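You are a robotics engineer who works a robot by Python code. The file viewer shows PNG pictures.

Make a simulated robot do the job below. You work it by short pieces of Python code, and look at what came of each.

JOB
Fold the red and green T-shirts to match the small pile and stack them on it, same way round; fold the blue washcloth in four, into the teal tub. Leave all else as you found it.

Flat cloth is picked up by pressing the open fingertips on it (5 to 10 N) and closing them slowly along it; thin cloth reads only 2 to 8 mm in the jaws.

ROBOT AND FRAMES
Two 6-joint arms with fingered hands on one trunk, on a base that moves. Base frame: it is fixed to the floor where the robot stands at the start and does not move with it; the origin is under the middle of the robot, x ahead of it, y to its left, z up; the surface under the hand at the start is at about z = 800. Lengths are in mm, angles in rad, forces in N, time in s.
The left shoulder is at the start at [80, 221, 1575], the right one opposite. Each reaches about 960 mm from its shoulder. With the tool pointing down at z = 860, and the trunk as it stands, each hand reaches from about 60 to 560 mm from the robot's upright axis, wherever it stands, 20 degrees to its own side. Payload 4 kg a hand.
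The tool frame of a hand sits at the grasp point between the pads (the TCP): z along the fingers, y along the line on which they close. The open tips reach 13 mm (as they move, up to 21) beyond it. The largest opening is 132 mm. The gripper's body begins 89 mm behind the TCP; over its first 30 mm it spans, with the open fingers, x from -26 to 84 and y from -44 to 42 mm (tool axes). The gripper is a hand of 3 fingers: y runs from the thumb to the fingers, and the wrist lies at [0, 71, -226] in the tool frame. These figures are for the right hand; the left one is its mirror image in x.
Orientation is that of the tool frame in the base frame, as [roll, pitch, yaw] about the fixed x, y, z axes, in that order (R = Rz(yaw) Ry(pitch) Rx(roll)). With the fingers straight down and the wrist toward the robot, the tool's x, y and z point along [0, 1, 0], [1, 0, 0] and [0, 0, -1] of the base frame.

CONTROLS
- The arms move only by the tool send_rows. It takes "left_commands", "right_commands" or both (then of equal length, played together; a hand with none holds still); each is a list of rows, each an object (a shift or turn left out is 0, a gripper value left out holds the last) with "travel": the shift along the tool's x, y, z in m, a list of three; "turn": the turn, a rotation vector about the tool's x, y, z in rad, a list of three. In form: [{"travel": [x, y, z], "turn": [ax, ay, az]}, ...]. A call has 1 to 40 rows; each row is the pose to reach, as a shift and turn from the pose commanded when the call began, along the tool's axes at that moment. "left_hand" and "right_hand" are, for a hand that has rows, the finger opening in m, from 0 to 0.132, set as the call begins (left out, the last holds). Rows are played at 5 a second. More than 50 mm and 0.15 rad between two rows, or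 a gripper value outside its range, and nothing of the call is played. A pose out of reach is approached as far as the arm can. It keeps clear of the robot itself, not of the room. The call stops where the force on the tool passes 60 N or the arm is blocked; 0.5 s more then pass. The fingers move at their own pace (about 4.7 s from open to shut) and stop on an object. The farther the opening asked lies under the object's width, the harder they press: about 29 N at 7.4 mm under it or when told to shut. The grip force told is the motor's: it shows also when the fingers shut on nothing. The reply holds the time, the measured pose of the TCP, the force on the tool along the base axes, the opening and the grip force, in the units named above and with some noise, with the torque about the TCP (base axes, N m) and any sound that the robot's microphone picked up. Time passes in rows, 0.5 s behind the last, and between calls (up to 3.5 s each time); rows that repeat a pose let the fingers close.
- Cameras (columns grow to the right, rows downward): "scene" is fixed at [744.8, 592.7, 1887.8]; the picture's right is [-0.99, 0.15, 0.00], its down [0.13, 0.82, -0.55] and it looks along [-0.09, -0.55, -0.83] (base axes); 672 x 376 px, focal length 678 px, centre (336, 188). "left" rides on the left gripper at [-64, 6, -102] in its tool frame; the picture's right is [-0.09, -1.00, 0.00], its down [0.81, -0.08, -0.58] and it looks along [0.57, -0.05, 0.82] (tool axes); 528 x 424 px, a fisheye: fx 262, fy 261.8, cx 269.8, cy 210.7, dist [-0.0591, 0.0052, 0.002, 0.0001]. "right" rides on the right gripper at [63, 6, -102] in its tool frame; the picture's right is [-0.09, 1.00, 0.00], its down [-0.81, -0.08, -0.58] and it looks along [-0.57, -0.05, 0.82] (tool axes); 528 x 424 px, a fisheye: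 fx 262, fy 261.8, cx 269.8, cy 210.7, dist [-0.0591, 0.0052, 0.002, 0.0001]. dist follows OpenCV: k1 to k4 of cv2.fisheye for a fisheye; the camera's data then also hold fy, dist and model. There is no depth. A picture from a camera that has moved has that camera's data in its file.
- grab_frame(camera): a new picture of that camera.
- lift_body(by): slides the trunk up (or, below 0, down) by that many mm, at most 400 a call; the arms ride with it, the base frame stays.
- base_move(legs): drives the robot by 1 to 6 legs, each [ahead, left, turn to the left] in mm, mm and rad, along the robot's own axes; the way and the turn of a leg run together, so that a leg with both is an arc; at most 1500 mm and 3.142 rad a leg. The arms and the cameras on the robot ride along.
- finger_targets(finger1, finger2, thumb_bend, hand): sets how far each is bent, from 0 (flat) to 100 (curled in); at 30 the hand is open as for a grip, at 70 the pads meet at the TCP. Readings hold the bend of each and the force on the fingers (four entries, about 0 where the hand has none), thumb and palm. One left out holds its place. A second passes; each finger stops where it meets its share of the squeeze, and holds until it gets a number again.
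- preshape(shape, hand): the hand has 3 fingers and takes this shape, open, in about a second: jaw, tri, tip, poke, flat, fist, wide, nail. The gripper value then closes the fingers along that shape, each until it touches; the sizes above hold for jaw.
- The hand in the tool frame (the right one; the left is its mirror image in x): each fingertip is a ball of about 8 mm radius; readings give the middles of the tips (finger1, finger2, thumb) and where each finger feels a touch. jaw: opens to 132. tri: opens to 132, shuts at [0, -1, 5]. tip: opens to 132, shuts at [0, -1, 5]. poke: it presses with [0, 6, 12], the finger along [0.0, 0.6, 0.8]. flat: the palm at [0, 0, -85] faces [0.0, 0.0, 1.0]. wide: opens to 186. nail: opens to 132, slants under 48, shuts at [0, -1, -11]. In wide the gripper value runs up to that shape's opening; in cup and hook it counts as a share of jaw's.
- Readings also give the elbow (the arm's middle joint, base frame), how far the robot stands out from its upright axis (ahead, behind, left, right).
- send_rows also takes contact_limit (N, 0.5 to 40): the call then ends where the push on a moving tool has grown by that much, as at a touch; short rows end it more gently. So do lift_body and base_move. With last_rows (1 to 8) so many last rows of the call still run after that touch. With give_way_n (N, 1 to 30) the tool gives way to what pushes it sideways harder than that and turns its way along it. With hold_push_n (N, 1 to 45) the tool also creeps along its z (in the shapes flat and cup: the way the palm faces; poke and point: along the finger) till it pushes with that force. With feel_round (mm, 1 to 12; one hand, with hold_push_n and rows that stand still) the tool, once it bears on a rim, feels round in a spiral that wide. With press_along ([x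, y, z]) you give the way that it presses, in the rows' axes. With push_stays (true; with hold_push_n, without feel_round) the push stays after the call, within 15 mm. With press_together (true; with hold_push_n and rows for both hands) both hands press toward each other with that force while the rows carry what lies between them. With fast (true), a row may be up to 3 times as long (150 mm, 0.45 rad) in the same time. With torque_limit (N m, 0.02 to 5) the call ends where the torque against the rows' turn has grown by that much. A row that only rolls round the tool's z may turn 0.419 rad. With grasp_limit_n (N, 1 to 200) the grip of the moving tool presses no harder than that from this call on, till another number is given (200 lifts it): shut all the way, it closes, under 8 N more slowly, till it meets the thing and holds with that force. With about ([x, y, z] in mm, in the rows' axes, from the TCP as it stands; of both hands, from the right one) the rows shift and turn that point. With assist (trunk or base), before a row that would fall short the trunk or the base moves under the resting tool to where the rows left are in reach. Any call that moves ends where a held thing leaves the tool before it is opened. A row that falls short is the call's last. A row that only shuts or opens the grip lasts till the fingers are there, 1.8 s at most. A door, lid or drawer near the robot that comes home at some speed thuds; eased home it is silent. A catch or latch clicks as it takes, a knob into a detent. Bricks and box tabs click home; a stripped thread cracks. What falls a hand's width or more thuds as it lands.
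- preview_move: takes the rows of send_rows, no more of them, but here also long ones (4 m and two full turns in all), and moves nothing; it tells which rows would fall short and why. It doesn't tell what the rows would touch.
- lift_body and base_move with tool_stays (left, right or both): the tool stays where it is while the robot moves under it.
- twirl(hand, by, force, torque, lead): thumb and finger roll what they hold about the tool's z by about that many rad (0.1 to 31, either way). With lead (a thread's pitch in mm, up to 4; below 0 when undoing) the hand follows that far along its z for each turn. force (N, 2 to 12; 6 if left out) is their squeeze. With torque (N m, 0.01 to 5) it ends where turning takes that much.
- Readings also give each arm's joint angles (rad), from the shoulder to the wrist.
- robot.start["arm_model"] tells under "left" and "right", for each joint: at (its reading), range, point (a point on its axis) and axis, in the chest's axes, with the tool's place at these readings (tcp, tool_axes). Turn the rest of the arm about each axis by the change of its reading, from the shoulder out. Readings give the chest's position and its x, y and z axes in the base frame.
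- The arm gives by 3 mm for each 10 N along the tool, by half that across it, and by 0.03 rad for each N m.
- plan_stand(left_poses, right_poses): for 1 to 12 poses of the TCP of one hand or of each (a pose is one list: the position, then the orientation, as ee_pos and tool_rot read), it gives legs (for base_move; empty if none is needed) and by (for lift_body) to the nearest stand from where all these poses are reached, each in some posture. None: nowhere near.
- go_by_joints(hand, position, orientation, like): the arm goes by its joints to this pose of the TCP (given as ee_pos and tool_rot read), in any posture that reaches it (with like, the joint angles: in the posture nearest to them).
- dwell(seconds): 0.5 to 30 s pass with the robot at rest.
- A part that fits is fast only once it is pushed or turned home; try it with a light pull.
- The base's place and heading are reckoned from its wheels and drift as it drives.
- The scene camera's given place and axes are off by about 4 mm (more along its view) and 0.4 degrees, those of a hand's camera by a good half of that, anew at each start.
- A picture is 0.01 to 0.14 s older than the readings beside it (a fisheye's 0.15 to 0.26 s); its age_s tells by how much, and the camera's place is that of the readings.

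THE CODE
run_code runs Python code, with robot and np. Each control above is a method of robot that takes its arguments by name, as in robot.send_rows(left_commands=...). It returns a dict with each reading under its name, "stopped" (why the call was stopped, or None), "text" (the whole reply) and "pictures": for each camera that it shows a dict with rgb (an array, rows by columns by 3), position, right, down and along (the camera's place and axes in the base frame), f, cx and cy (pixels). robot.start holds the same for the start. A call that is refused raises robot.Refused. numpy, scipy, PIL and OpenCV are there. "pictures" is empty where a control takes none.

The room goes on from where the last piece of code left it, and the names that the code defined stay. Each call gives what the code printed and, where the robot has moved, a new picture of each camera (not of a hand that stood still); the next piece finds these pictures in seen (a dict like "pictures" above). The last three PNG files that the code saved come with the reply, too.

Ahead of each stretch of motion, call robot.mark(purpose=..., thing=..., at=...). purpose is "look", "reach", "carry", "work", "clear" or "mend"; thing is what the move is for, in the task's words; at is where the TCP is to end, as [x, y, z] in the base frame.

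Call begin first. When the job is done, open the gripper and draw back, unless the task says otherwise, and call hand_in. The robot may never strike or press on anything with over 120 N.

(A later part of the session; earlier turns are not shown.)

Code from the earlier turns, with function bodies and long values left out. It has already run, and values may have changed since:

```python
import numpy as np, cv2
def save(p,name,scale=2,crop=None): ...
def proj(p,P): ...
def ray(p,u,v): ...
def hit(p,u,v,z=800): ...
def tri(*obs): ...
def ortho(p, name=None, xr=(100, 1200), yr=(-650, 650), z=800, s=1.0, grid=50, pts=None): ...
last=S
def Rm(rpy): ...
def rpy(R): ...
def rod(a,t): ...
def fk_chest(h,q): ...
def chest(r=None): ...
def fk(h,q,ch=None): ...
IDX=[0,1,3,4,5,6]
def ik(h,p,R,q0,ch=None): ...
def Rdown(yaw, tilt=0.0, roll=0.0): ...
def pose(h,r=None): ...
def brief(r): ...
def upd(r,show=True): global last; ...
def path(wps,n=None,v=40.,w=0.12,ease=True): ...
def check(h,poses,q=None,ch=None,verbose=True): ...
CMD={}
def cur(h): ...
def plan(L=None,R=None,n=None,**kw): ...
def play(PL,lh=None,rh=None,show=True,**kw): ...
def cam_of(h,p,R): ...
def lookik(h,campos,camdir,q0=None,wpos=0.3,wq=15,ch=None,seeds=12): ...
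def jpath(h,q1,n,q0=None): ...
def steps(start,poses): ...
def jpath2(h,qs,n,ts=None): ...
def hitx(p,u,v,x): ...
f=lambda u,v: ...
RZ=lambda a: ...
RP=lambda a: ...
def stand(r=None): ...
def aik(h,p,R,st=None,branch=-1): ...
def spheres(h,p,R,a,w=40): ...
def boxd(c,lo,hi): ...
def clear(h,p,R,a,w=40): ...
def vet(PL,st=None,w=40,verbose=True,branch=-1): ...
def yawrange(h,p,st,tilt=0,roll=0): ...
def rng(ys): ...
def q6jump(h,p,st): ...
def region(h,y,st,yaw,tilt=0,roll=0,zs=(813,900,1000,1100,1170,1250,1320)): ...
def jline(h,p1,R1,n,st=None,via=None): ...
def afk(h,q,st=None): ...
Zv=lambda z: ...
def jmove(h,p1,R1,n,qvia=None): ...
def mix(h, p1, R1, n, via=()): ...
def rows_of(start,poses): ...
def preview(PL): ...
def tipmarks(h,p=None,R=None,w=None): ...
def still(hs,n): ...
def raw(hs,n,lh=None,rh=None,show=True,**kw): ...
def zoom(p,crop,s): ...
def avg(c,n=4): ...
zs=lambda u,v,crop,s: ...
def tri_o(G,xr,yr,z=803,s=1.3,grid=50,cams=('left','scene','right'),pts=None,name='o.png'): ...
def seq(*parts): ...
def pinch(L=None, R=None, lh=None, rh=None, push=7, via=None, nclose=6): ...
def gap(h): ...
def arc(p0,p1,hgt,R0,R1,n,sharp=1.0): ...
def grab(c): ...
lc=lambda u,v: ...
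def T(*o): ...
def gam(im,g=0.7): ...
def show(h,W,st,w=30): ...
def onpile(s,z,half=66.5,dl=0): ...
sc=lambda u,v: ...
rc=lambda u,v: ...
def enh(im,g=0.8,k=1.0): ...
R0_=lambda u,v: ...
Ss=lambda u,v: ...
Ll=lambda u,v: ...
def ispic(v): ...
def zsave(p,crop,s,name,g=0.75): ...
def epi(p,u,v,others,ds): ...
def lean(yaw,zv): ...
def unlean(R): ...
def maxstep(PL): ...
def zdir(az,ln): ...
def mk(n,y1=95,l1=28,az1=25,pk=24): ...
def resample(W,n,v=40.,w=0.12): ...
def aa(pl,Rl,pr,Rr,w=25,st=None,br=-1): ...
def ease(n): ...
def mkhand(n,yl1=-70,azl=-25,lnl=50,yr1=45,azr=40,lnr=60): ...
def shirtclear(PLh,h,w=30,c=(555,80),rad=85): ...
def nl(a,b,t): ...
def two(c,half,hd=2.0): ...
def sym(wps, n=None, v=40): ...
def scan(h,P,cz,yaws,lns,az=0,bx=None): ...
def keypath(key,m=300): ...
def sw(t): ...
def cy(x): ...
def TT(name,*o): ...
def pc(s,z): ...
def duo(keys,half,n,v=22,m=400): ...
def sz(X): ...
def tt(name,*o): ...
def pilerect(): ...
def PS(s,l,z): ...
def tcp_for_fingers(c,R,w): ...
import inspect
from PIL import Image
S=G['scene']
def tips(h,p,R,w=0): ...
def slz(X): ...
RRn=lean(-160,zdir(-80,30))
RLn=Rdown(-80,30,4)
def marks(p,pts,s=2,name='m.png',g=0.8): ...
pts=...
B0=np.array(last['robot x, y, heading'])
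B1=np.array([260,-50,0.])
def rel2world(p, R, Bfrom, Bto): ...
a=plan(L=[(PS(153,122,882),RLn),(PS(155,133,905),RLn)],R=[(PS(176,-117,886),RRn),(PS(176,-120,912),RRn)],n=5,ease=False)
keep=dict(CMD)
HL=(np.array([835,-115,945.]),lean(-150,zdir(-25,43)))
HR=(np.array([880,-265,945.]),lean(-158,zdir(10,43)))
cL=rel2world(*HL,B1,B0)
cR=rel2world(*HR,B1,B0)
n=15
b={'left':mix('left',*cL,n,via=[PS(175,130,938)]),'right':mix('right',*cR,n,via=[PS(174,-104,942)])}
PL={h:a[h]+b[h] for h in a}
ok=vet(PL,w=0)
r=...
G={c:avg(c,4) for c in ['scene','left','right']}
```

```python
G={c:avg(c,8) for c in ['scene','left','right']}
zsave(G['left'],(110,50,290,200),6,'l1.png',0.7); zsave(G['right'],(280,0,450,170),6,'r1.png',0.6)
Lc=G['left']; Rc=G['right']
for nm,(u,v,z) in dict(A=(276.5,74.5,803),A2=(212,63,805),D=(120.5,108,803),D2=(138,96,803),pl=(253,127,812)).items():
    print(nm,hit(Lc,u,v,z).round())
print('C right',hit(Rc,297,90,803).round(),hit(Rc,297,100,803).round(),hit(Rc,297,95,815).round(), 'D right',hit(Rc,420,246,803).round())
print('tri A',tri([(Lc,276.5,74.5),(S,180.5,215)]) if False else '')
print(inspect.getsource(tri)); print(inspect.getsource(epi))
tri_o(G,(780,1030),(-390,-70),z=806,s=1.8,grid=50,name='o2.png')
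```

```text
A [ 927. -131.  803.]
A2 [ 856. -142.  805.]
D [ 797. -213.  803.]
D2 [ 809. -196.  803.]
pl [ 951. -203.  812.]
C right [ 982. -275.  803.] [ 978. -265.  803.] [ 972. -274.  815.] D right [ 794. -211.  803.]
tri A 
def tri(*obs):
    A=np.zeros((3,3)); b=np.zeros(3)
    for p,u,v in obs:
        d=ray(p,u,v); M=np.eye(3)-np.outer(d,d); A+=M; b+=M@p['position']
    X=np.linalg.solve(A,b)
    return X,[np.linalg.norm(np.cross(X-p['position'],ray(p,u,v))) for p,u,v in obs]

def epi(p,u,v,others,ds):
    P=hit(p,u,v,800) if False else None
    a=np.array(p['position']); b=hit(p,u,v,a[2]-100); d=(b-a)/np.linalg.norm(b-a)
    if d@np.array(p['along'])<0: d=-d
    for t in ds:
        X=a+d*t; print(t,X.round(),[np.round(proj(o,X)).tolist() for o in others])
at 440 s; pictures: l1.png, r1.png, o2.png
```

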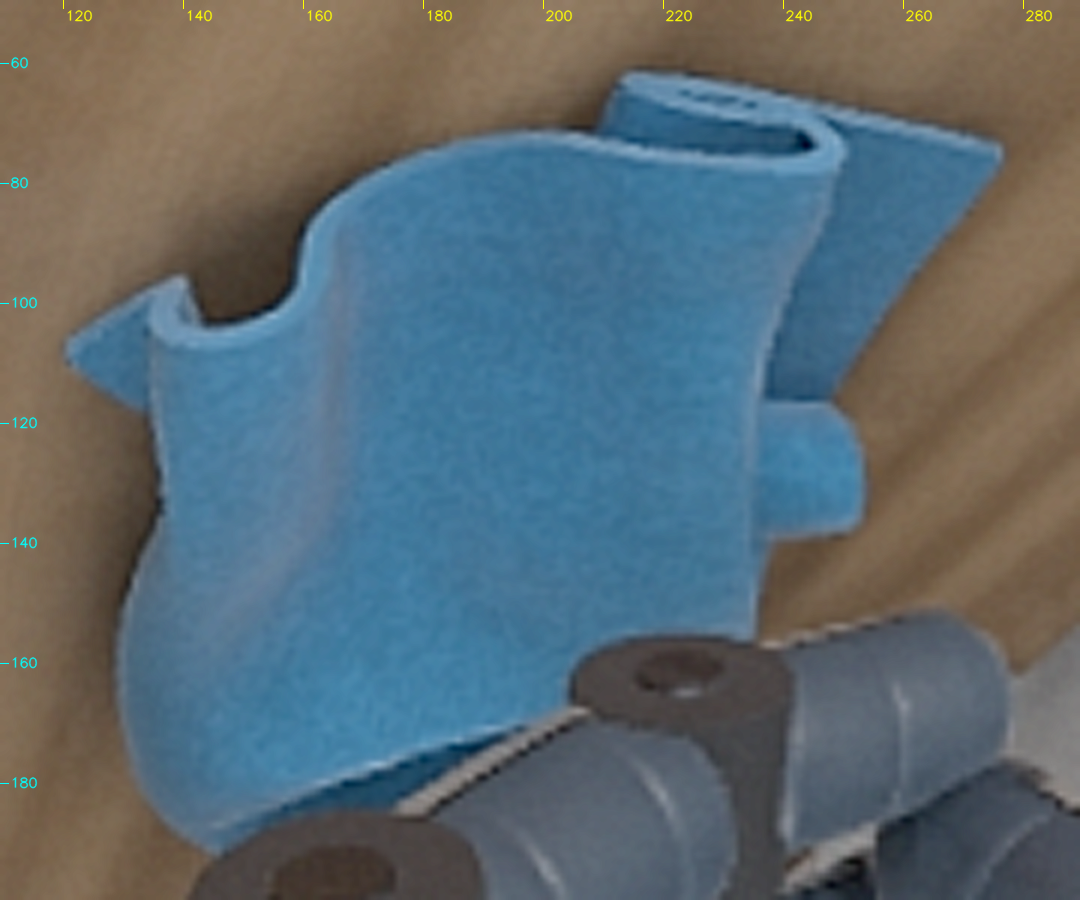

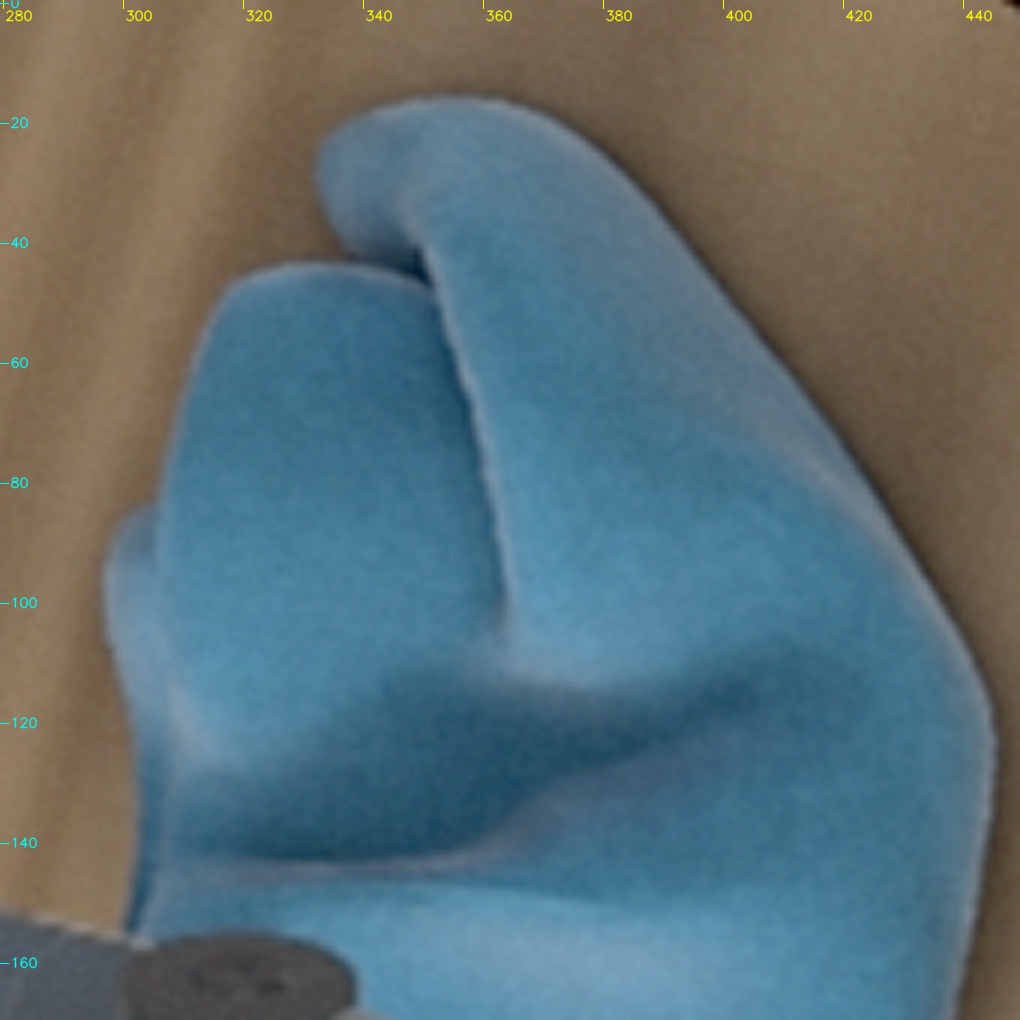

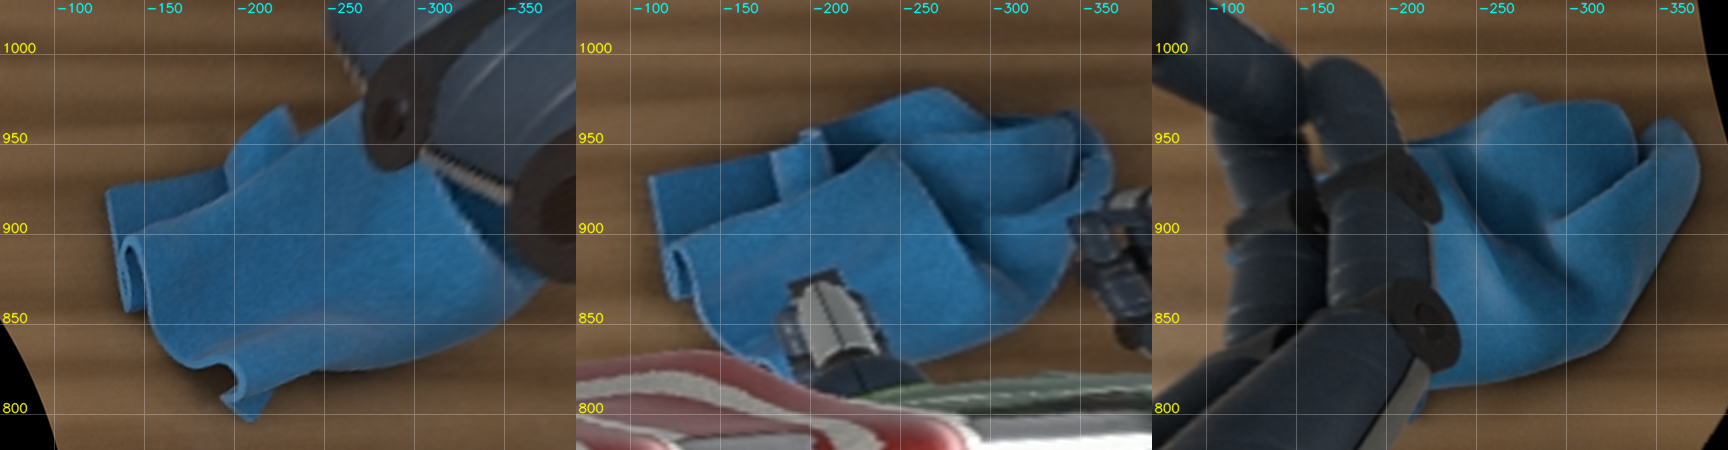

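```python
st=stand()
print(last['left_fingertips'],last['left_shape'])
X,e=tri((Lc,120.5,108),(Rc,420.5,246)); print('D tri',X.round(1),np.round(e,1))
for nm,(u,v) in dict(D3=(134,117.5),Ztip=(250,75),Ae=(249,115)).items(): print(nm,hit(Lc,u,v,804).round(),hit(Lc,u,v,815).round())
def tcp_for(h,digit,X,R,w,zt=9):
    sg=1 if h=='right' else -1
    v={'t':(0,-9-w/2,zt),'f1':(12*sg,8+w/2,zt),'f2':(-12*sg,8+w/2,zt)}[digit]
    return np.array(X,float)-R@np.array(v)
WL=96; WR=80
for nm,RL0 in (('a',lean(-85,zdir(-45,36))),('b',lean(-95,zdir(-45,38))),('c',lean(-80,zdir(-40,38)))):
    pL=tcp_for('left','t',(919,-140,812),RL0,WL); print(nm,[t.round() for t in tips('left',pL,RL0,WL)],'cam',(pL+RL0@np.array([-63,6,-105])).round()); show('left',[(pL,RL0)],st,WL)
    for RR0 in (lean(-165,zdir(15,28)),):
        pR=tcp_for('right','f2',(804,-212,812),RR0,WR); print('   ',[t.round() for t in tips('right',pR,RR0,WR)]); show('right',[(pR,RR0)],st,WR); print('   aa',aa(pL,RL0,pR,RR0,88,st))
show('left',[((831,-18,817),Rdown(-75))],st,30); show('right',[((722,-199,817),Rdown(-163)),((722,-199,817),Rdown(-155))],st,30)
print(aa(np.array([831,-18,817.]),Rdown(-75),np.array([722,-199,817.]),Rdown(-160),30,st))
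```

```text
[[-12.6, 5.2, 6.8], [12.6, 6.0, 4.4], [-0.4, -4.5, 1.1]] jaw
D tri [ 795.1 -211.5  804.4] [1.1 1.1]
D3 [ 814. -223.  804.] [ 810. -212.  815.]
Ztip [ 900. -142.  804.] [ 891. -136.  815.]
Ae [ 940. -193.  804.] [ 928. -184.  815.]
a [array([ 905., -241.,  862.]), array([ 926., -237.,  871.]), array([ 917., -138.,  816.])] cam [ 813. -160.  909.]
  l [ 914. -187.  845.] mg 0.64 j5 D 681 q [-0.6   0.61  0.88 -0.42 -1.37 -0.69] el [ 540.   33. 1124.] W [ 819. -157. 1059.] {'towel': 35}
    [array([ 808., -236.,  816.]), array([ 802., -212.,  816.]), array([ 888., -202.,  862.])]
  r [ 844. -214.  842.] mg 0.37 j6 D 529 q [-0.03 -0.1   1.71  0.47 -0.48  2.64] el [ 338. -270. 1033.] W [ 681. -257. 1008.] {}
   aa -12.47412238039183
b [array([ 886., -240.,  854.]), array([ 907., -240.,  866.]), array([ 917., -138.,  816.])] cam [ 802. -149.  897.]
  l [ 905. -187.  842.] mg 0.71 j5 D 668 q [-0.62  0.53  0.99 -0.5  -1.29 -0.78] el [ 517.   44. 1105.] W [ 793. -153. 1047.] {'towel': 51}
    [array([ 808., -236.,  816.]), array([ 802., -212.,  816.]), array([ 888., -202.,  862.])]
  r [ 844. -214.  842.] mg 0.37 j6 D 529 q [-0.03 -0.1   1.71  0.47 -0.48  2.64] el [ 338. -270. 1033.] W [ 681. -257. 1008.] {}
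   aa -14.18055344880526
c [array([ 912., -241.,  864.]), array([ 933., -235.,  873.]), array([ 917., -138.,  816.])] cam [ 813. -167.  907.]
  l [ 918. -187.  846.] mg 0.63 j5 D 680 q [-0.61  0.6   0.89 -0.42 -1.38 -0.58] el [ 537.   33. 1123.] W [ 815. -160. 1057.] {'towel': 38}
    [array([ 808., -236.,  816.]), array([ 802., -212.,  816.]), array([ 888., -202.,  862.])]
  r [ 844. -214.  842.] mg 0.37 j6 D 529 q [-0.03 -0.1   1.71  0.47 -0.48  2.64] el [ 338. -270. 1033.] W [ 681. -257. 1008.] {}
   aa -9.7689033119706
  l [831. -18. 817.] mg 0.09 j5 D 682 q [-0.47  0.58  0.88 -0.54 -1.92 -0.91] el [ 549.   65. 1118.] W [ 849.  -86. 1043.] {'towel': 41}
  r [ 722. -199.  817.] mg 0.02 j6 D 488 q [-0.16 -0.16  1.87  0.11 -1.02  2.98] el [ 315. -274. 1033.] W [ 654. -220. 1043.] {}
  r [ 722. -199.  817.] mg 0.22 j6 D 489 q [-0.13 -0.16  1.86  0.23 -1.05  2.79] el [ 317. -273. 1033.] W [ 658. -229. 1043.] {}
92.74358760194136
at 440 s; pictures: none, as the robot has not moved
```

```python
RR0=lean(-158,zdir(28,28)); RL0=lean(-88,zdir(-45,36))
pR=tcp_for('right','f1',(798,-212,848),RR0,WR); pL=tcp_for('left','t',(900,-40,865),RL0,WL)
n=12
PL={'left':mix('left',pL,RL0,n),'right':mix('right',pR,RR0,n)}
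ok=vet(PL,w=80); print(maxstep(PL))
for h,w in (('left',WL),('right',WR)):
    print(h,[round(min(t[2] for t in tips(h,p,R,w))-8) for p,R in PL[h]])
if ok and max(v[1] for v in maxstep(PL).values())<0.149:
    robot.mark(purpose="reach",thing="blue washcloth",at=[float(x) for x in pR.round()])
    r=play(PL,lh=WL,rh=WR)
    print(r['right_fingertips'],r['left_fingertips'])
    G={c:avg(c,4) for c in ['scene','left','right']}
    zsave(G['left'],(0,0,528,424),2,'l1.png',0.8); zsave(G['right'],(0,0,528,424),2,'r1.png',0.7)
```

```text
left n 12 margin 0.44 (row 11 joint 5) Dmax 594 jump 0.06 {'towel': -12, 'wallR': 344, 'wallF': 169, 'counter': 292, 'table': 137} qend [-0.47  0.37  1.42 -0.41 -1.56 -0.97]
right n 12 margin 0.47 (row 11 joint 6) Dmax 499 jump 0.05 {'towel': 54, 'wallR': 135, 'wallF': 166, 'counter': 659, 'table': 108} qend [-0.03 -0.11  1.83  0.61 -0.65  2.53]
 arm-arm 20 at row 11
{'left': (np.float64(7.6), 0.115), 'right': (np.float64(10.9), 0.032)}
left [905, 905, 905, 905, 906, 906, 897, 888, 879, 871, 864, 861]
right [898, 893, 888, 883, 877, 872, 867, 862, 856, 851, 846, 844]
t=443.0 stopped=None
 l p=[893.1, -87.7, 897.0] rpy=[2.65, -0.416, 0.14] F=[-1.3, 1.8, -0.9] w=96.3 g=0.1 q=[-0.47, 0.35, 0.0, 1.45, -0.41, -1.57, -0.96]
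 r p=[829.9, -188.2, 879.0] rpy=[-2.656, 0.045, -1.177] F=[2.3, -2.0, 1.8] w=79.2 g=0.0 q=[-0.03, -0.13, 0.0, 1.85, 0.61, -0.65, 2.54]
 base [260.0, -46.8, 0.002] chest [263.9, -49.0, 1409.6]
 left joints allow a turn about the tool's z of: [1.745, -4.189] | right joints allow a turn about the tool's z of: [0.175, -2.269]
[[12.0, 47.8, 5.1], [-11.8, 47.5, 5.0], [-0.2, -48.8, 3.8]] [[-12.6, 55.5, 6.1], [11.7, 56.0, 6.4], [0.1, -57.1, 3.3]]
at 443 s; pictures: scene, right, left, l1.png, r1.png
```

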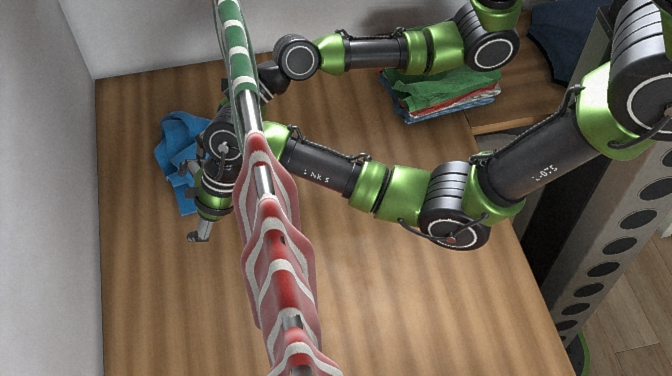

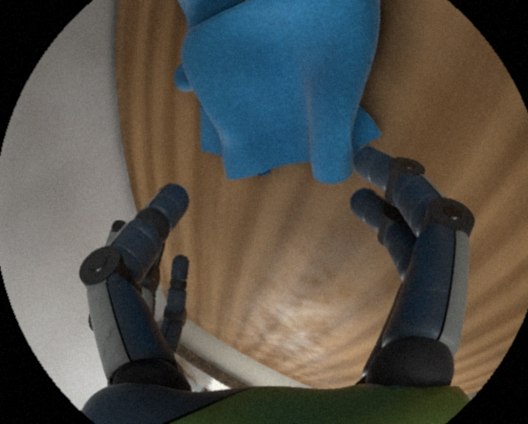

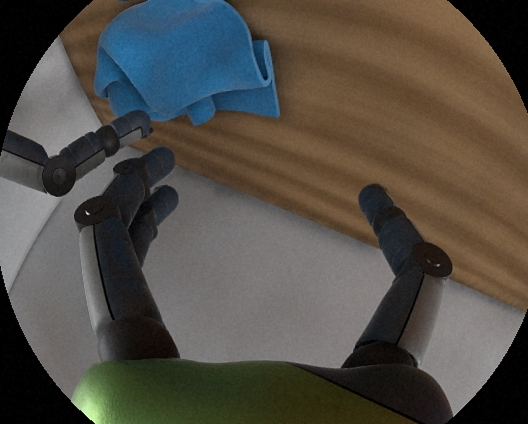

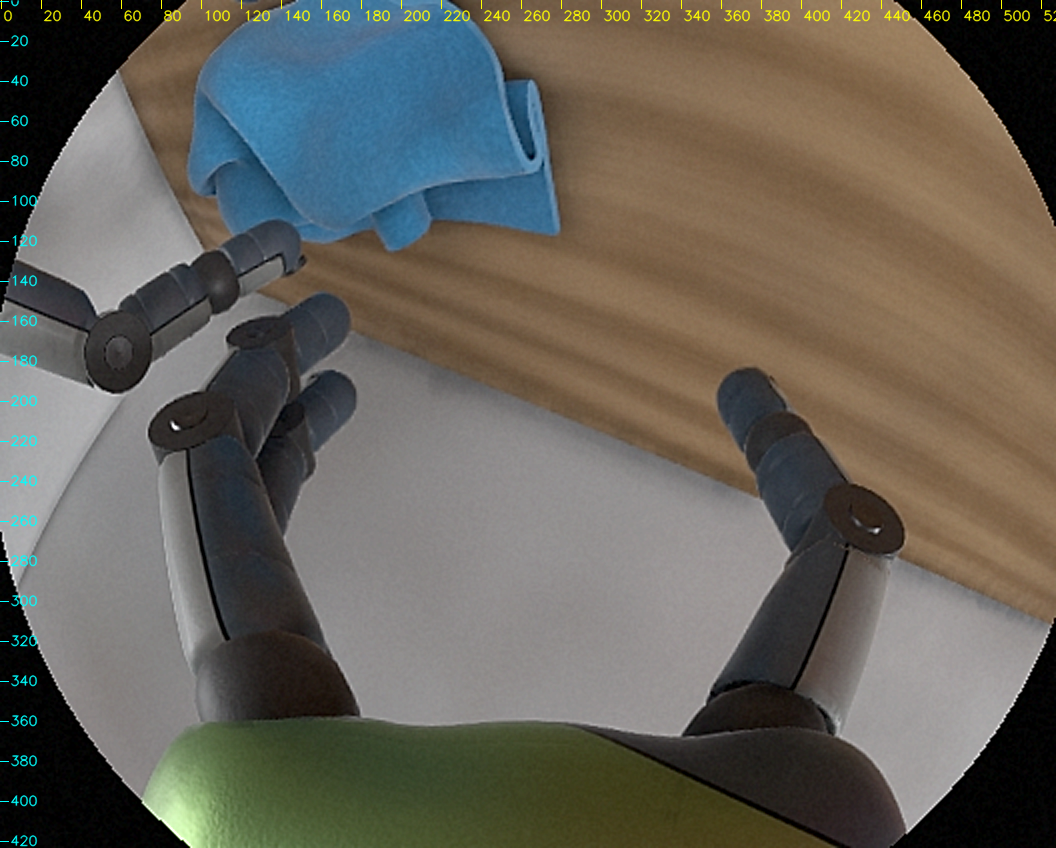

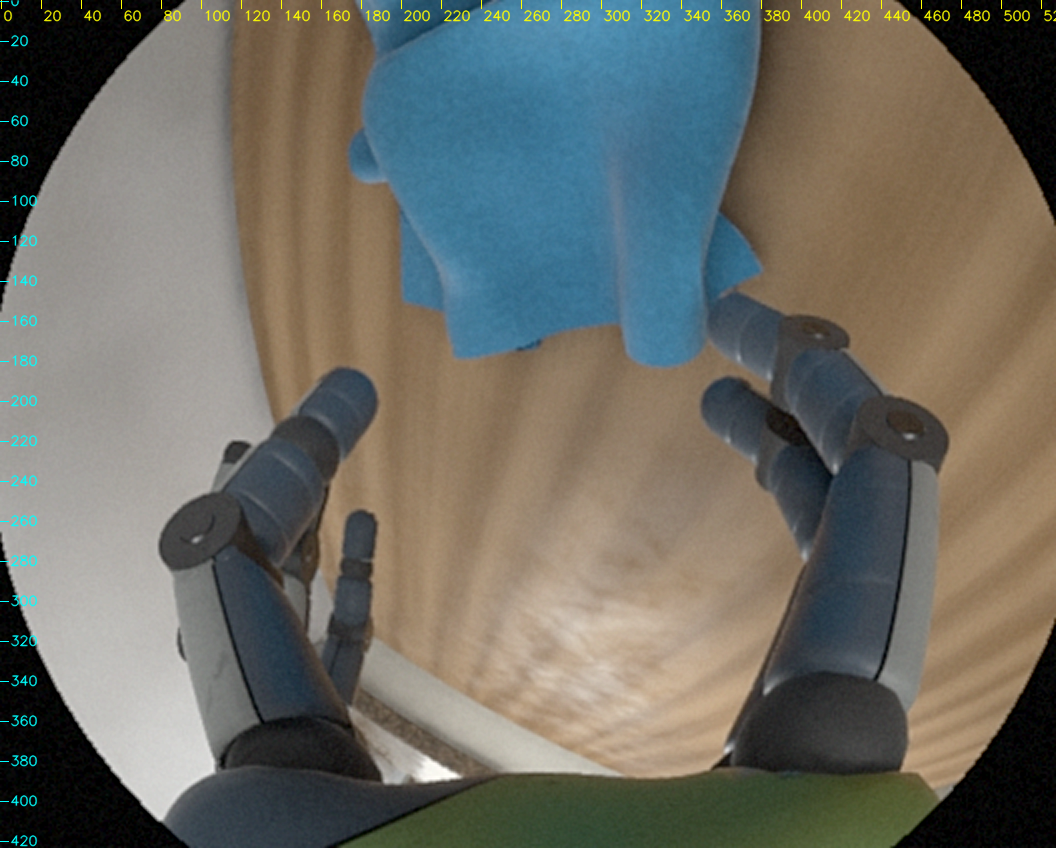

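```python
L2=G['left']; R2=G['right']
print('D',tri((Lc,120.5,108),(R2,380,134)),hit(R2,380,134,803).round(1),hit(R2,361,106,803).round(1),hit(R2,355,144,803).round(1))
print('arch side',hit(R2,353,130,825).round(1),hit(R2,350,170,830).round(1))
print('A',tri((Lc,276.5,74.5),(L2,279,116),(R2,200.5,149.5)),hit(L2,279,116,803).round(1))
d=np.abs(G['scene']['rgb'].astype(float)-S['rgb'].astype(float)).mean(2)
Image.fromarray(np.hstack([zsave(S,(190,0,350,376),3,None),zsave(G['scene'],(190,0,350,376),3,None)])).save('z1.png')
```

```text
D (array([ 795.51923822, -211.37415708,  804.43902677]), [np.float64(0.6384849503788443), np.float64(0.6384849503789395)]) [ 794.8 -211.   803. ] [ 813.4 -221.9  803. ] [ 806.3 -195.5  803. ]
arch side [ 810.8 -213.1  825. ] [ 801.9 -191.4  830. ]
A (array([ 924.30979028, -128.19038952,  806.90753938]), [np.float64(1.434631434517213), np.float64(0.693477919477535), np.float64(1.1236156448168302)]) [ 927.9 -129.3  803. ]
at 443 s; pictures: z1.png
```

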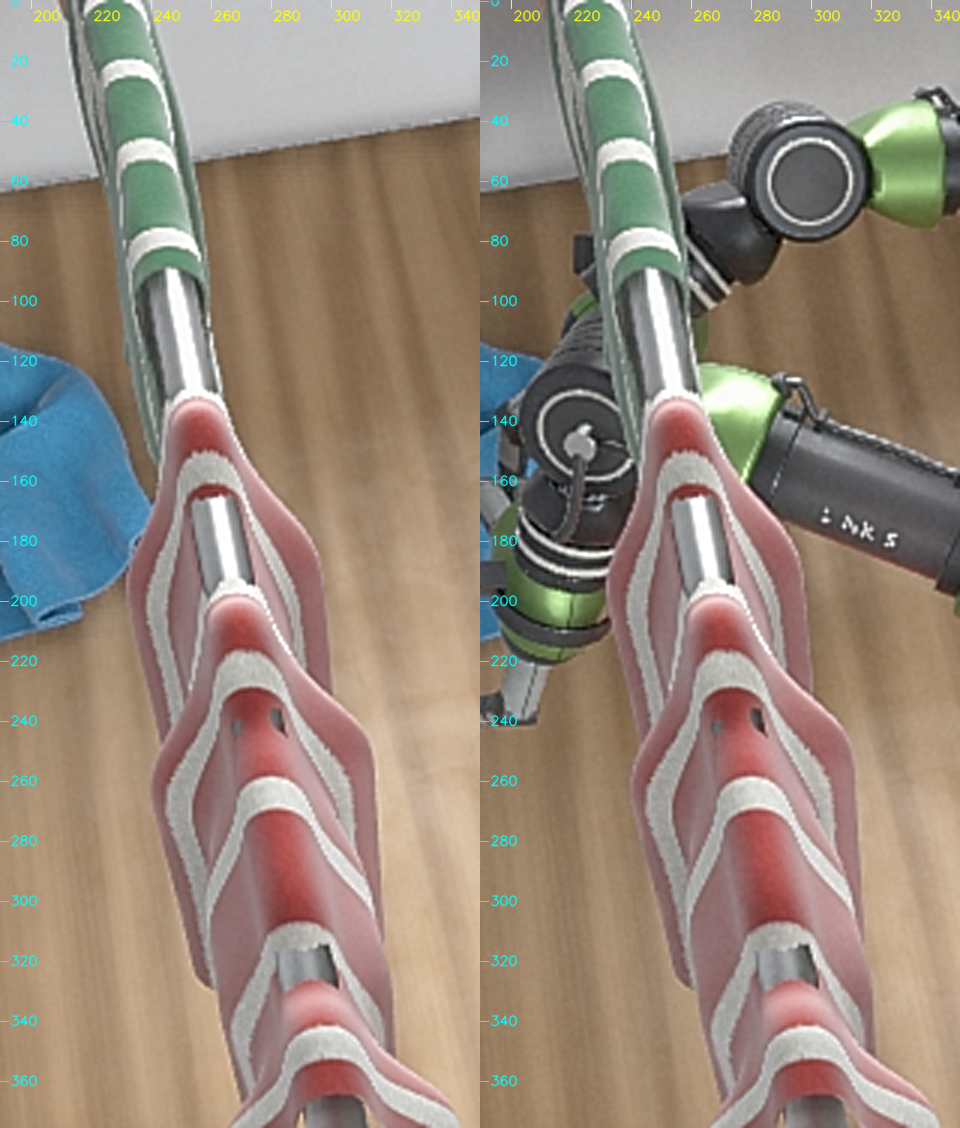

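```python
f=lambda X: tcp_for('right','f1',X,RR0,79.5,zt=5)
PL=plan(R=[(f((795,-212,824)),RR0),(f((802,-211.5,815)),RR0)],n=5)
robot.mark(purpose="reach",thing="blue washcloth",at=[float(x) for x in f((802,-211.5,812)).round()])
r=play(PL,show=False); F0=np.array(r['right_contact_force']); print(F0)
for k in range(3):
    r=raw(('right',),3,hold_push_n=4,show=False)
    p,R=pose('right'); tp=p+R@np.array(r['right_fingertips'][0]); print('press',tp.round(1),r['right_contact_force'],r['right_finger forces'])
    if r['right_contact_force'][2]-F0[2]>2.3: break
CMD.clear()
G={c:avg(c,3) for c in ['scene','left','right']}
zsave(G['right'],(240,60,480,260),4,'r1.png',0.7);
```

```text
[ 1.4 -1.9  2.3]
press [ 803.1 -211.2  813.5] [1.3, -1.7, 1.3] [0.0, 0.1, 0.0, 0.0, 0.0, 0.0]
press [ 804.1 -210.8  812.2] [1.8, -1.4, 2.1] [0.0, 0.0, 0.0, 0.1, 0.0, 0.0]
press [ 803.9 -210.5  811.3] [1.6, -1.7, 3.2] [0.0, 0.0, 0.0, 0.0, 0.0, 0.0]
at 447 s; pictures: scene, right, r1.png
```

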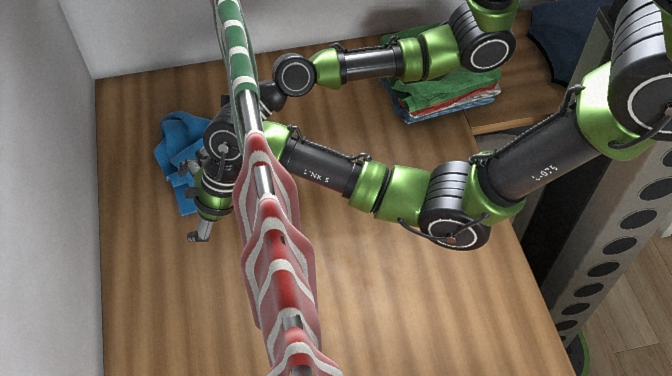

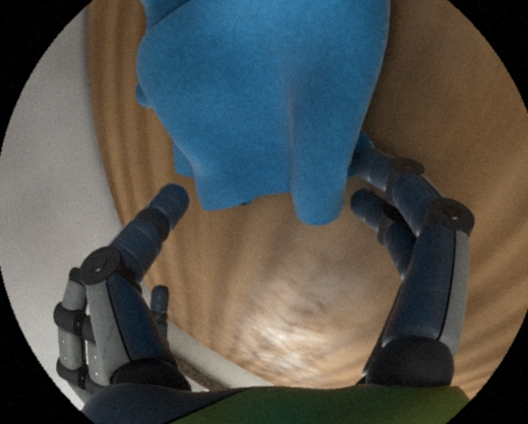

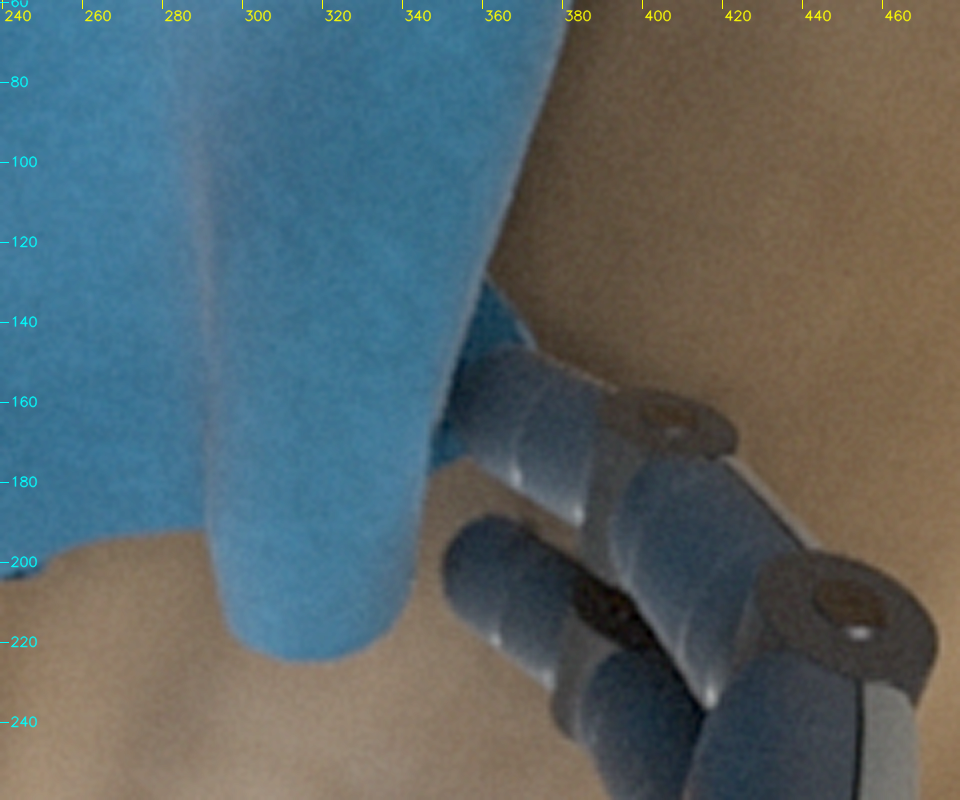

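```python
p0,R0=pose('right'); dv=np.array([-75,-20,0.])
u=np.r_[0,0,0,ease(9)]
PL={'right':[(p0+dv*t,R0) for t in u]}
vet(PL,w=80)
robot.mark(purpose="work",thing="blue washcloth",at=[float(x) for x in (p0+dv).round()])
r=play(PL,hold_push_n=7)
p,R=pose('right'); print('tip',(p+R@np.array(r['right_fingertips'][0])).round(1),r['right_finger forces'])
G={c:avg(c,4) for c in ['scene','left','right']}
zsave(G['left'],(0,0,528,424),2,'l1.png',0.8); zsave(G['right'],(0,0,528,424),2,'r1.png',0.7);
```

```text
right n 12 margin 0.58 (row 0 joint 6) Dmax 533 jump 0.03 {'towel': 104, 'wallR': 178, 'wallF': 196, 'counter': 657, 'table': 87} qend [ 0.03 -0.29  1.87  0.79 -0.58  2.31]
 arm-arm 37 at row 0
t=450.1 stopped=None
 l p=[892.5, -86.8, 897.2] rpy=[2.65, -0.416, 0.138] F=[-1.3, 2.0, -0.9] w=96.3 g=0.0 q=[-0.47, 0.35, 0.0, 1.44, -0.4, -1.57, -0.96]
 r p=[774.3, -201.9, 833.8] rpy=[-2.654, 0.035, -1.179] F=[10.1, 1.8, 26.6] w=74.2 g=0.0 q=[0.01, -0.27, 0.0, 1.84, 0.79, -0.56, 2.31]
 base [260.1, -46.8, 0.002] chest [261.9, -47.6, 1409.8]
 right joints allow a turn about the tool's z of: [0.175, -5.76]
tip [ 747.7 -225.4  809.9] [0.0, 7.1, 0.0, 0.1, 0.0, 0.0]
at 450 s; pictures: scene, right, l1.png, r1.png
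```

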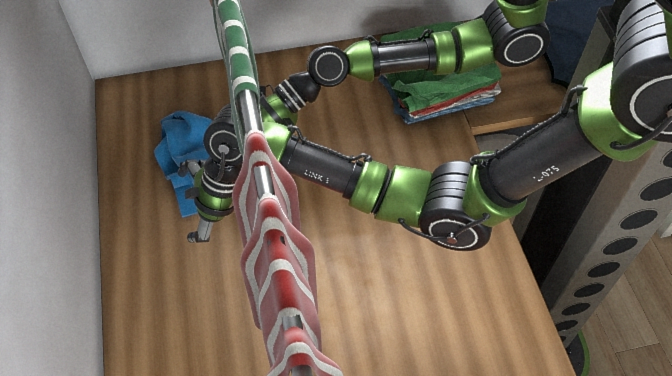

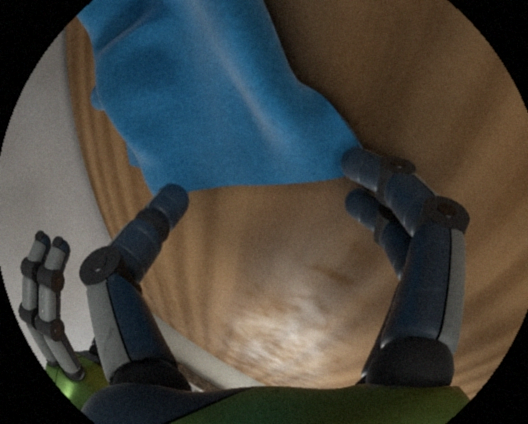

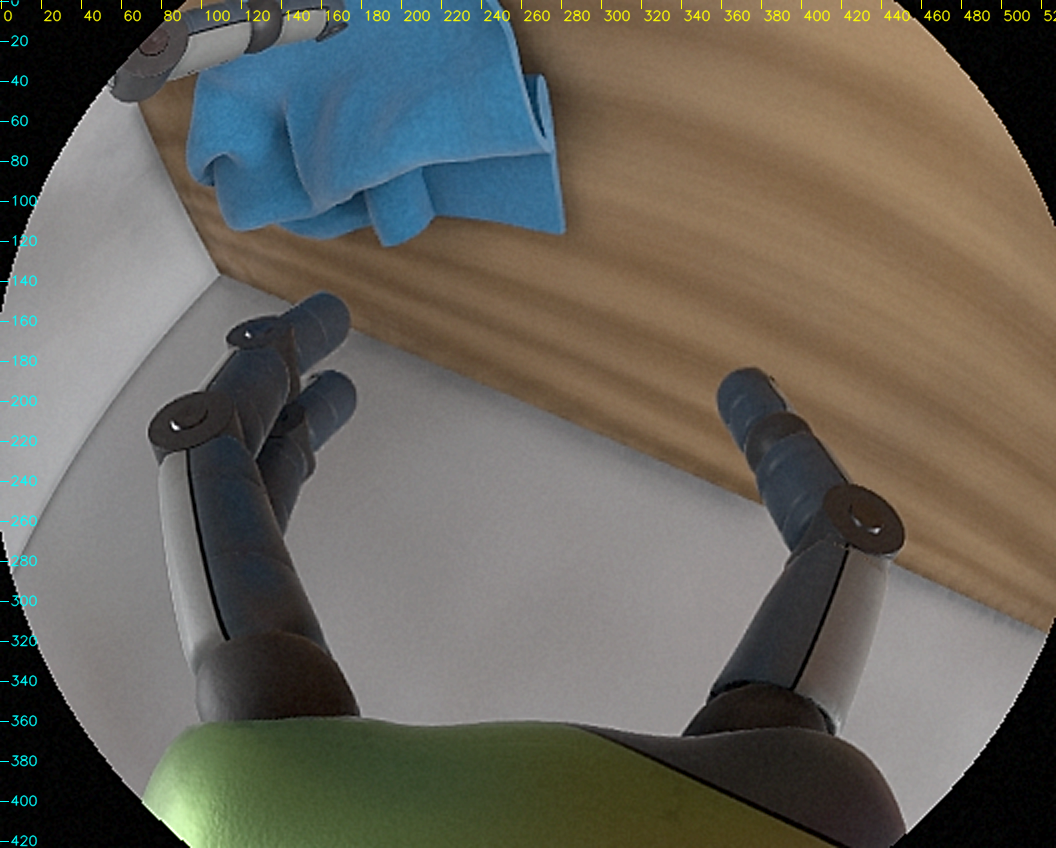

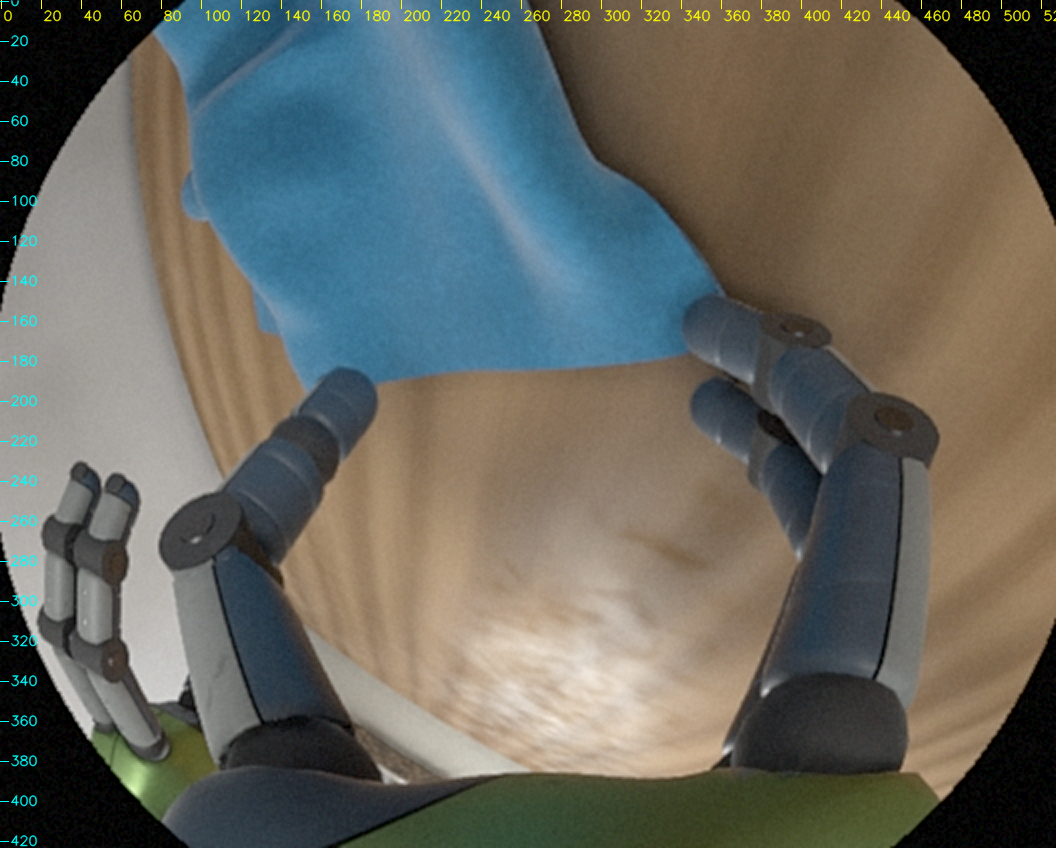

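```python
st=stand(); L2=G['left']; R2=G['right']
print('A',hit(L2,282,115.5,804).round(1),'Ztip',hit(L2,275,76,812).round(1),'edge',hit(L2,217,107,804).round(1))
print('D edges',[hit(R2,u,v,804).round(1) for u,v in ((343,177),(300,182),(240,185),(195,189),(362,147),(345,122),(320,96),(297,78))])
pR,RR_=pose('right'); pR=pR+Zv(5)
for yaw,az,ln in ((-88,-45,36),(-100,-60,32),(-110,-70,34),(-120,-75,36),(-120,-90,30),(-100,-80,30),(-90,-70,28),(-75,-60,28)):
    R_=lean(yaw,zdir(az,ln)); p=tcp_for('left','t',(919,-139,811),R_,96,zt=3.3); a=aik('left',p,R_,st); c=clear('left',p,R_,a,96)[0]
    print(yaw,az,ln,'mg %.2f D %.0f'%(a['mg'],a['D']),'towel %.0f'%c['towel'],'fingers',[t.round() for t in tips('left',p,R_,96)[:2]],'aa %.0f'%aa(p,R_,pR,RR_,88,st))
```

```text
A [ 925.1 -125.5  804. ] Ztip [ 883.9 -129.   812. ] edge [ 938.8 -192.4  804. ]
D edges [array([ 748.6, -210.3,  804. ]), array([ 768.4, -193.5,  804. ]), array([ 804. , -168.1,  804. ]), array([ 841.5, -140.3,  804. ]), array([ 747.2, -230.8,  804. ]), array([ 759.7, -238.3,  804. ]), array([ 775.1, -244.8,  804. ]), array([ 788.5, -248.7,  804. ])]
-88 -45 36 mg 0.65 D 685 towel 41 fingers [array([ 902., -243.,  853.]), array([ 923., -240.,  863.])] aa -3
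-100 -60 32 mg 0.64 D 686 towel 34 fingers [array([ 882., -239.,  851.]), array([ 904., -241.,  860.])] aa 15
-110 -70 34 mg 0.74 D 674 towel 41 fingers [array([ 865., -229.,  854.]), array([ 886., -235.,  862.])] aa 20
-120 -75 36 mg 0.83 D 661 towel 49 fingers [array([ 849., -219.,  852.]), array([ 869., -228.,  862.])] aa 1
-120 -90 30 mg 0.61 D 689 towel 18 fingers [array([ 852., -219.,  855.]), array([ 873., -230.,  861.])] aa 14
-100 -80 30 mg 0.39 D 708 towel -8 fingers [array([ 885., -236.,  861.]), array([ 909., -239.,  865.])] aa 28
-90 -70 28 mg -0.02 D 718 towel -25 fingers [array([ 903., -242.,  857.]), array([ 927., -241.,  861.])] aa 14
-75 -60 28 mg -0.14 D 730 towel -41 fingers [array([ 931., -241.,  859.]), array([ 954., -234.,  862.])] aa 9
at 450 s; pictures: none, as the robot has not moved
```

```python
RL0=lean(-105,zdir(-65,34)); g=lambda X,R_=RL0: tcp_for('left','t',X,R_,96.3,zt=3.3)
pR,RR_=pose('right'); CMD.clear()
n=9
PLl=plan(L=[(g((917,-118,838)),RL0),(g((918,-136,815)),RL0)],n=n)['left']
PL={'left':PLl,'right':[(pR+Zv(3.0*min(1,(i+1)/3)),RR_) for i in range(n)]}
ok=vet(PL,w=88); print(maxstep(PL))
robot.mark(purpose="reach",thing="blue washcloth",at=[float(x) for x in g((918,-136,811)).round()])
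r=play(PL); FL0=np.array(r['left_contact_force'])
def tipsw(h):
    p,R=pose(h); return [ (p+R@np.array(t)).round(1) for t in last[h+'_fingertips']]
print(tipsw('left'),tipsw('right'),r['right_finger forces'])
G={c:avg(c,4) for c in ['scene','left','right']}
zsave(G['left'],(0,0,528,424),2,'l1.png',0.8);
```

```text
left n 9 margin 0.46 (row 0 joint 5) Dmax 672 jump 0.07 {'towel': -12, 'wallR': 259, 'wallF': 154, 'counter': 343, 'table': 85} qend [-0.56  0.57  0.95 -0.36 -1.28 -1.09]
right n 9 margin 0.68 (row 2 joint 6) Dmax 498 jump 0.00 {'towel': 137, 'wallR': 182, 'wallF': 256, 'counter': 668, 'table': 83} qend [ 0.01 -0.26  1.84  0.77 -0.57  2.33]
 arm-arm 24 at row 7
{'left': (np.float64(15.1), 0.052), 'right': (np.float64(1.0), 0.0)}
t=453.7 stopped=None
 l p=[899.7, -183.2, 842.0] rpy=[2.665, -0.361, -0.169] F=[-2.0, 1.0, -0.8] w=96.3 g=0.1 q=[-0.56, 0.56, 0.0, 0.97, -0.35, -1.3, -1.08]
 r p=[772.3, -202.9, 836.2] rpy=[-2.667, 0.036, -1.179] F=[6.1, 0.5, 26.8] w=79.5 g=0.1 q=[0.01, -0.27, 0.0, 1.85, 0.75, -0.58, 2.35]
 base [260.0, -46.8, 0.002] chest [261.3, -48.1, 1409.7]
 left joints allow a turn about the tool's z of: [1.396, -4.363] | right joints allow a turn about the tool's z of: [0.175, -5.76]
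[array([ 872.3, -231.4,  856.3]), array([ 894.7, -235.8,  864.8]), array([ 918.2, -136.4,  814.8])] [array([ 740.5, -228.9,  809.5]), array([ 728.5, -206.8,  808.6]), array([ 814.2, -186.1,  855.1])] [0.1, 4.8, 0.1, 0.1, 0.1, 0.0]
at 454 s; pictures: scene, right, left, l1.png
```

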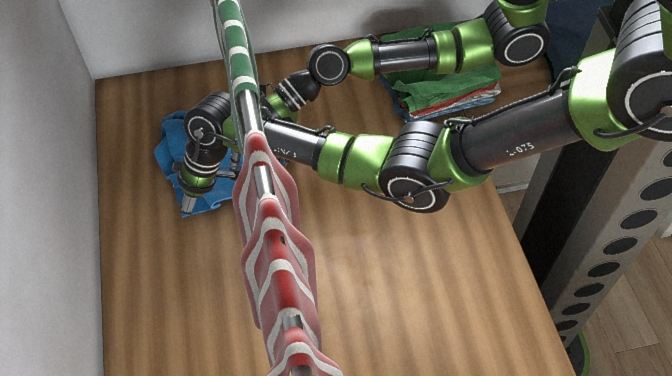

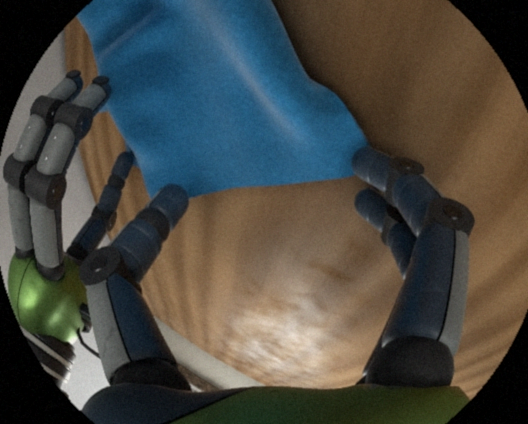

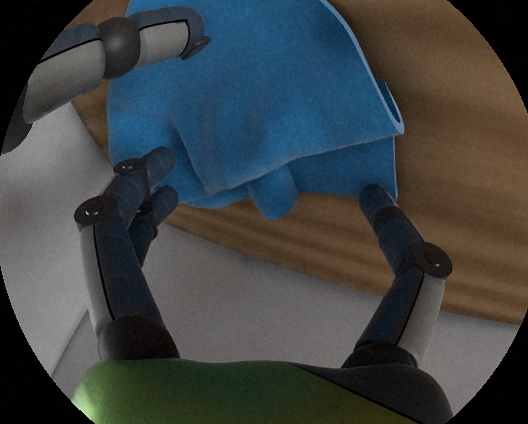

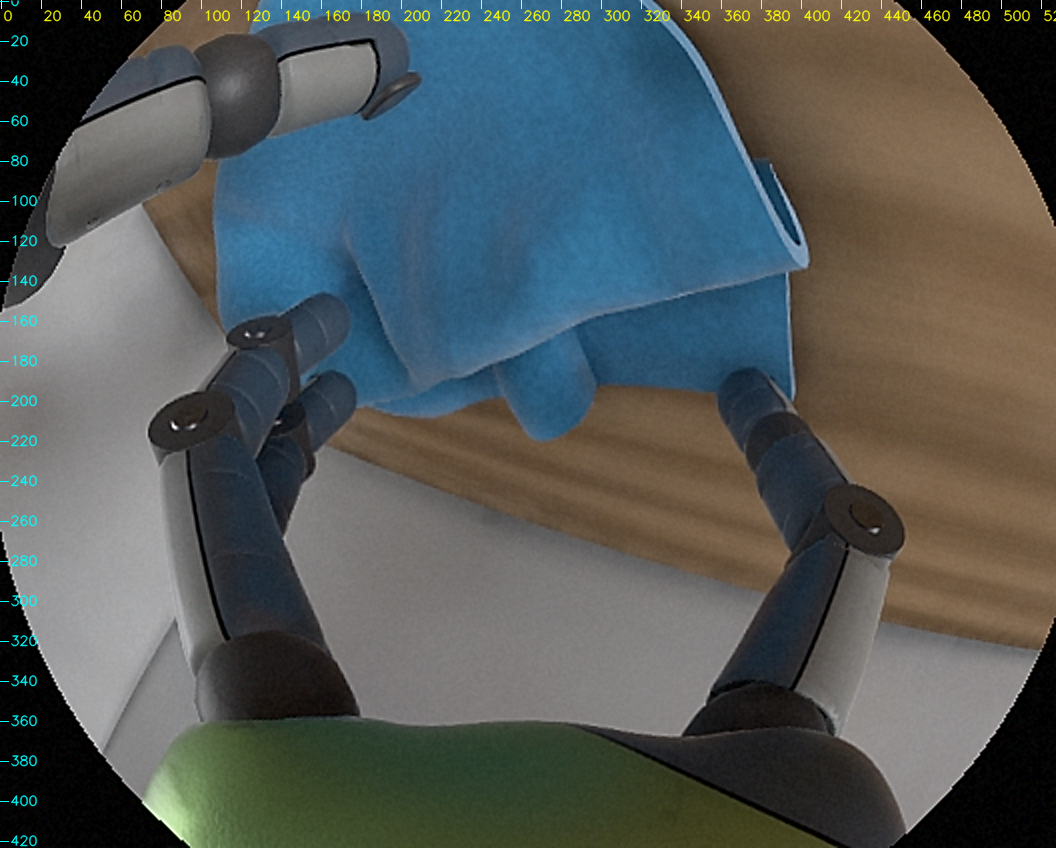

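```python
pL,RL_=cur('left'); pR,RR_=cur('right')
PL={'left':[(pL+Zv(-z),RL_) for z in (2,4,5)],'right':[(pR+Zv(z),RR_) for z in (2,4,5)]}
r=play(PL,show=False); print('L F',np.array(r['left_contact_force'])-FL0,tipsw('left')[2],'R F',r['right_contact_force'],tipsw('right')[:2])
if r['left_contact_force'][2]-FL0[2]<2.5:
    pL,RL_=cur('left'); r=play({'left':[(pL+Zv(-1.3),RL_)]},show=False); print('L F',np.array(r['left_contact_force'])-FL0,tipsw('left')[2])
```

```text
L F [0.  0.1 6.4] [ 919.  -137.7  812.2] R F [7.2, -1.4, 19.2] [array([ 737.6, -228.7,  810. ]), array([ 728.7, -206.4,  811.3])]
at 455 s; pictures: scene
```

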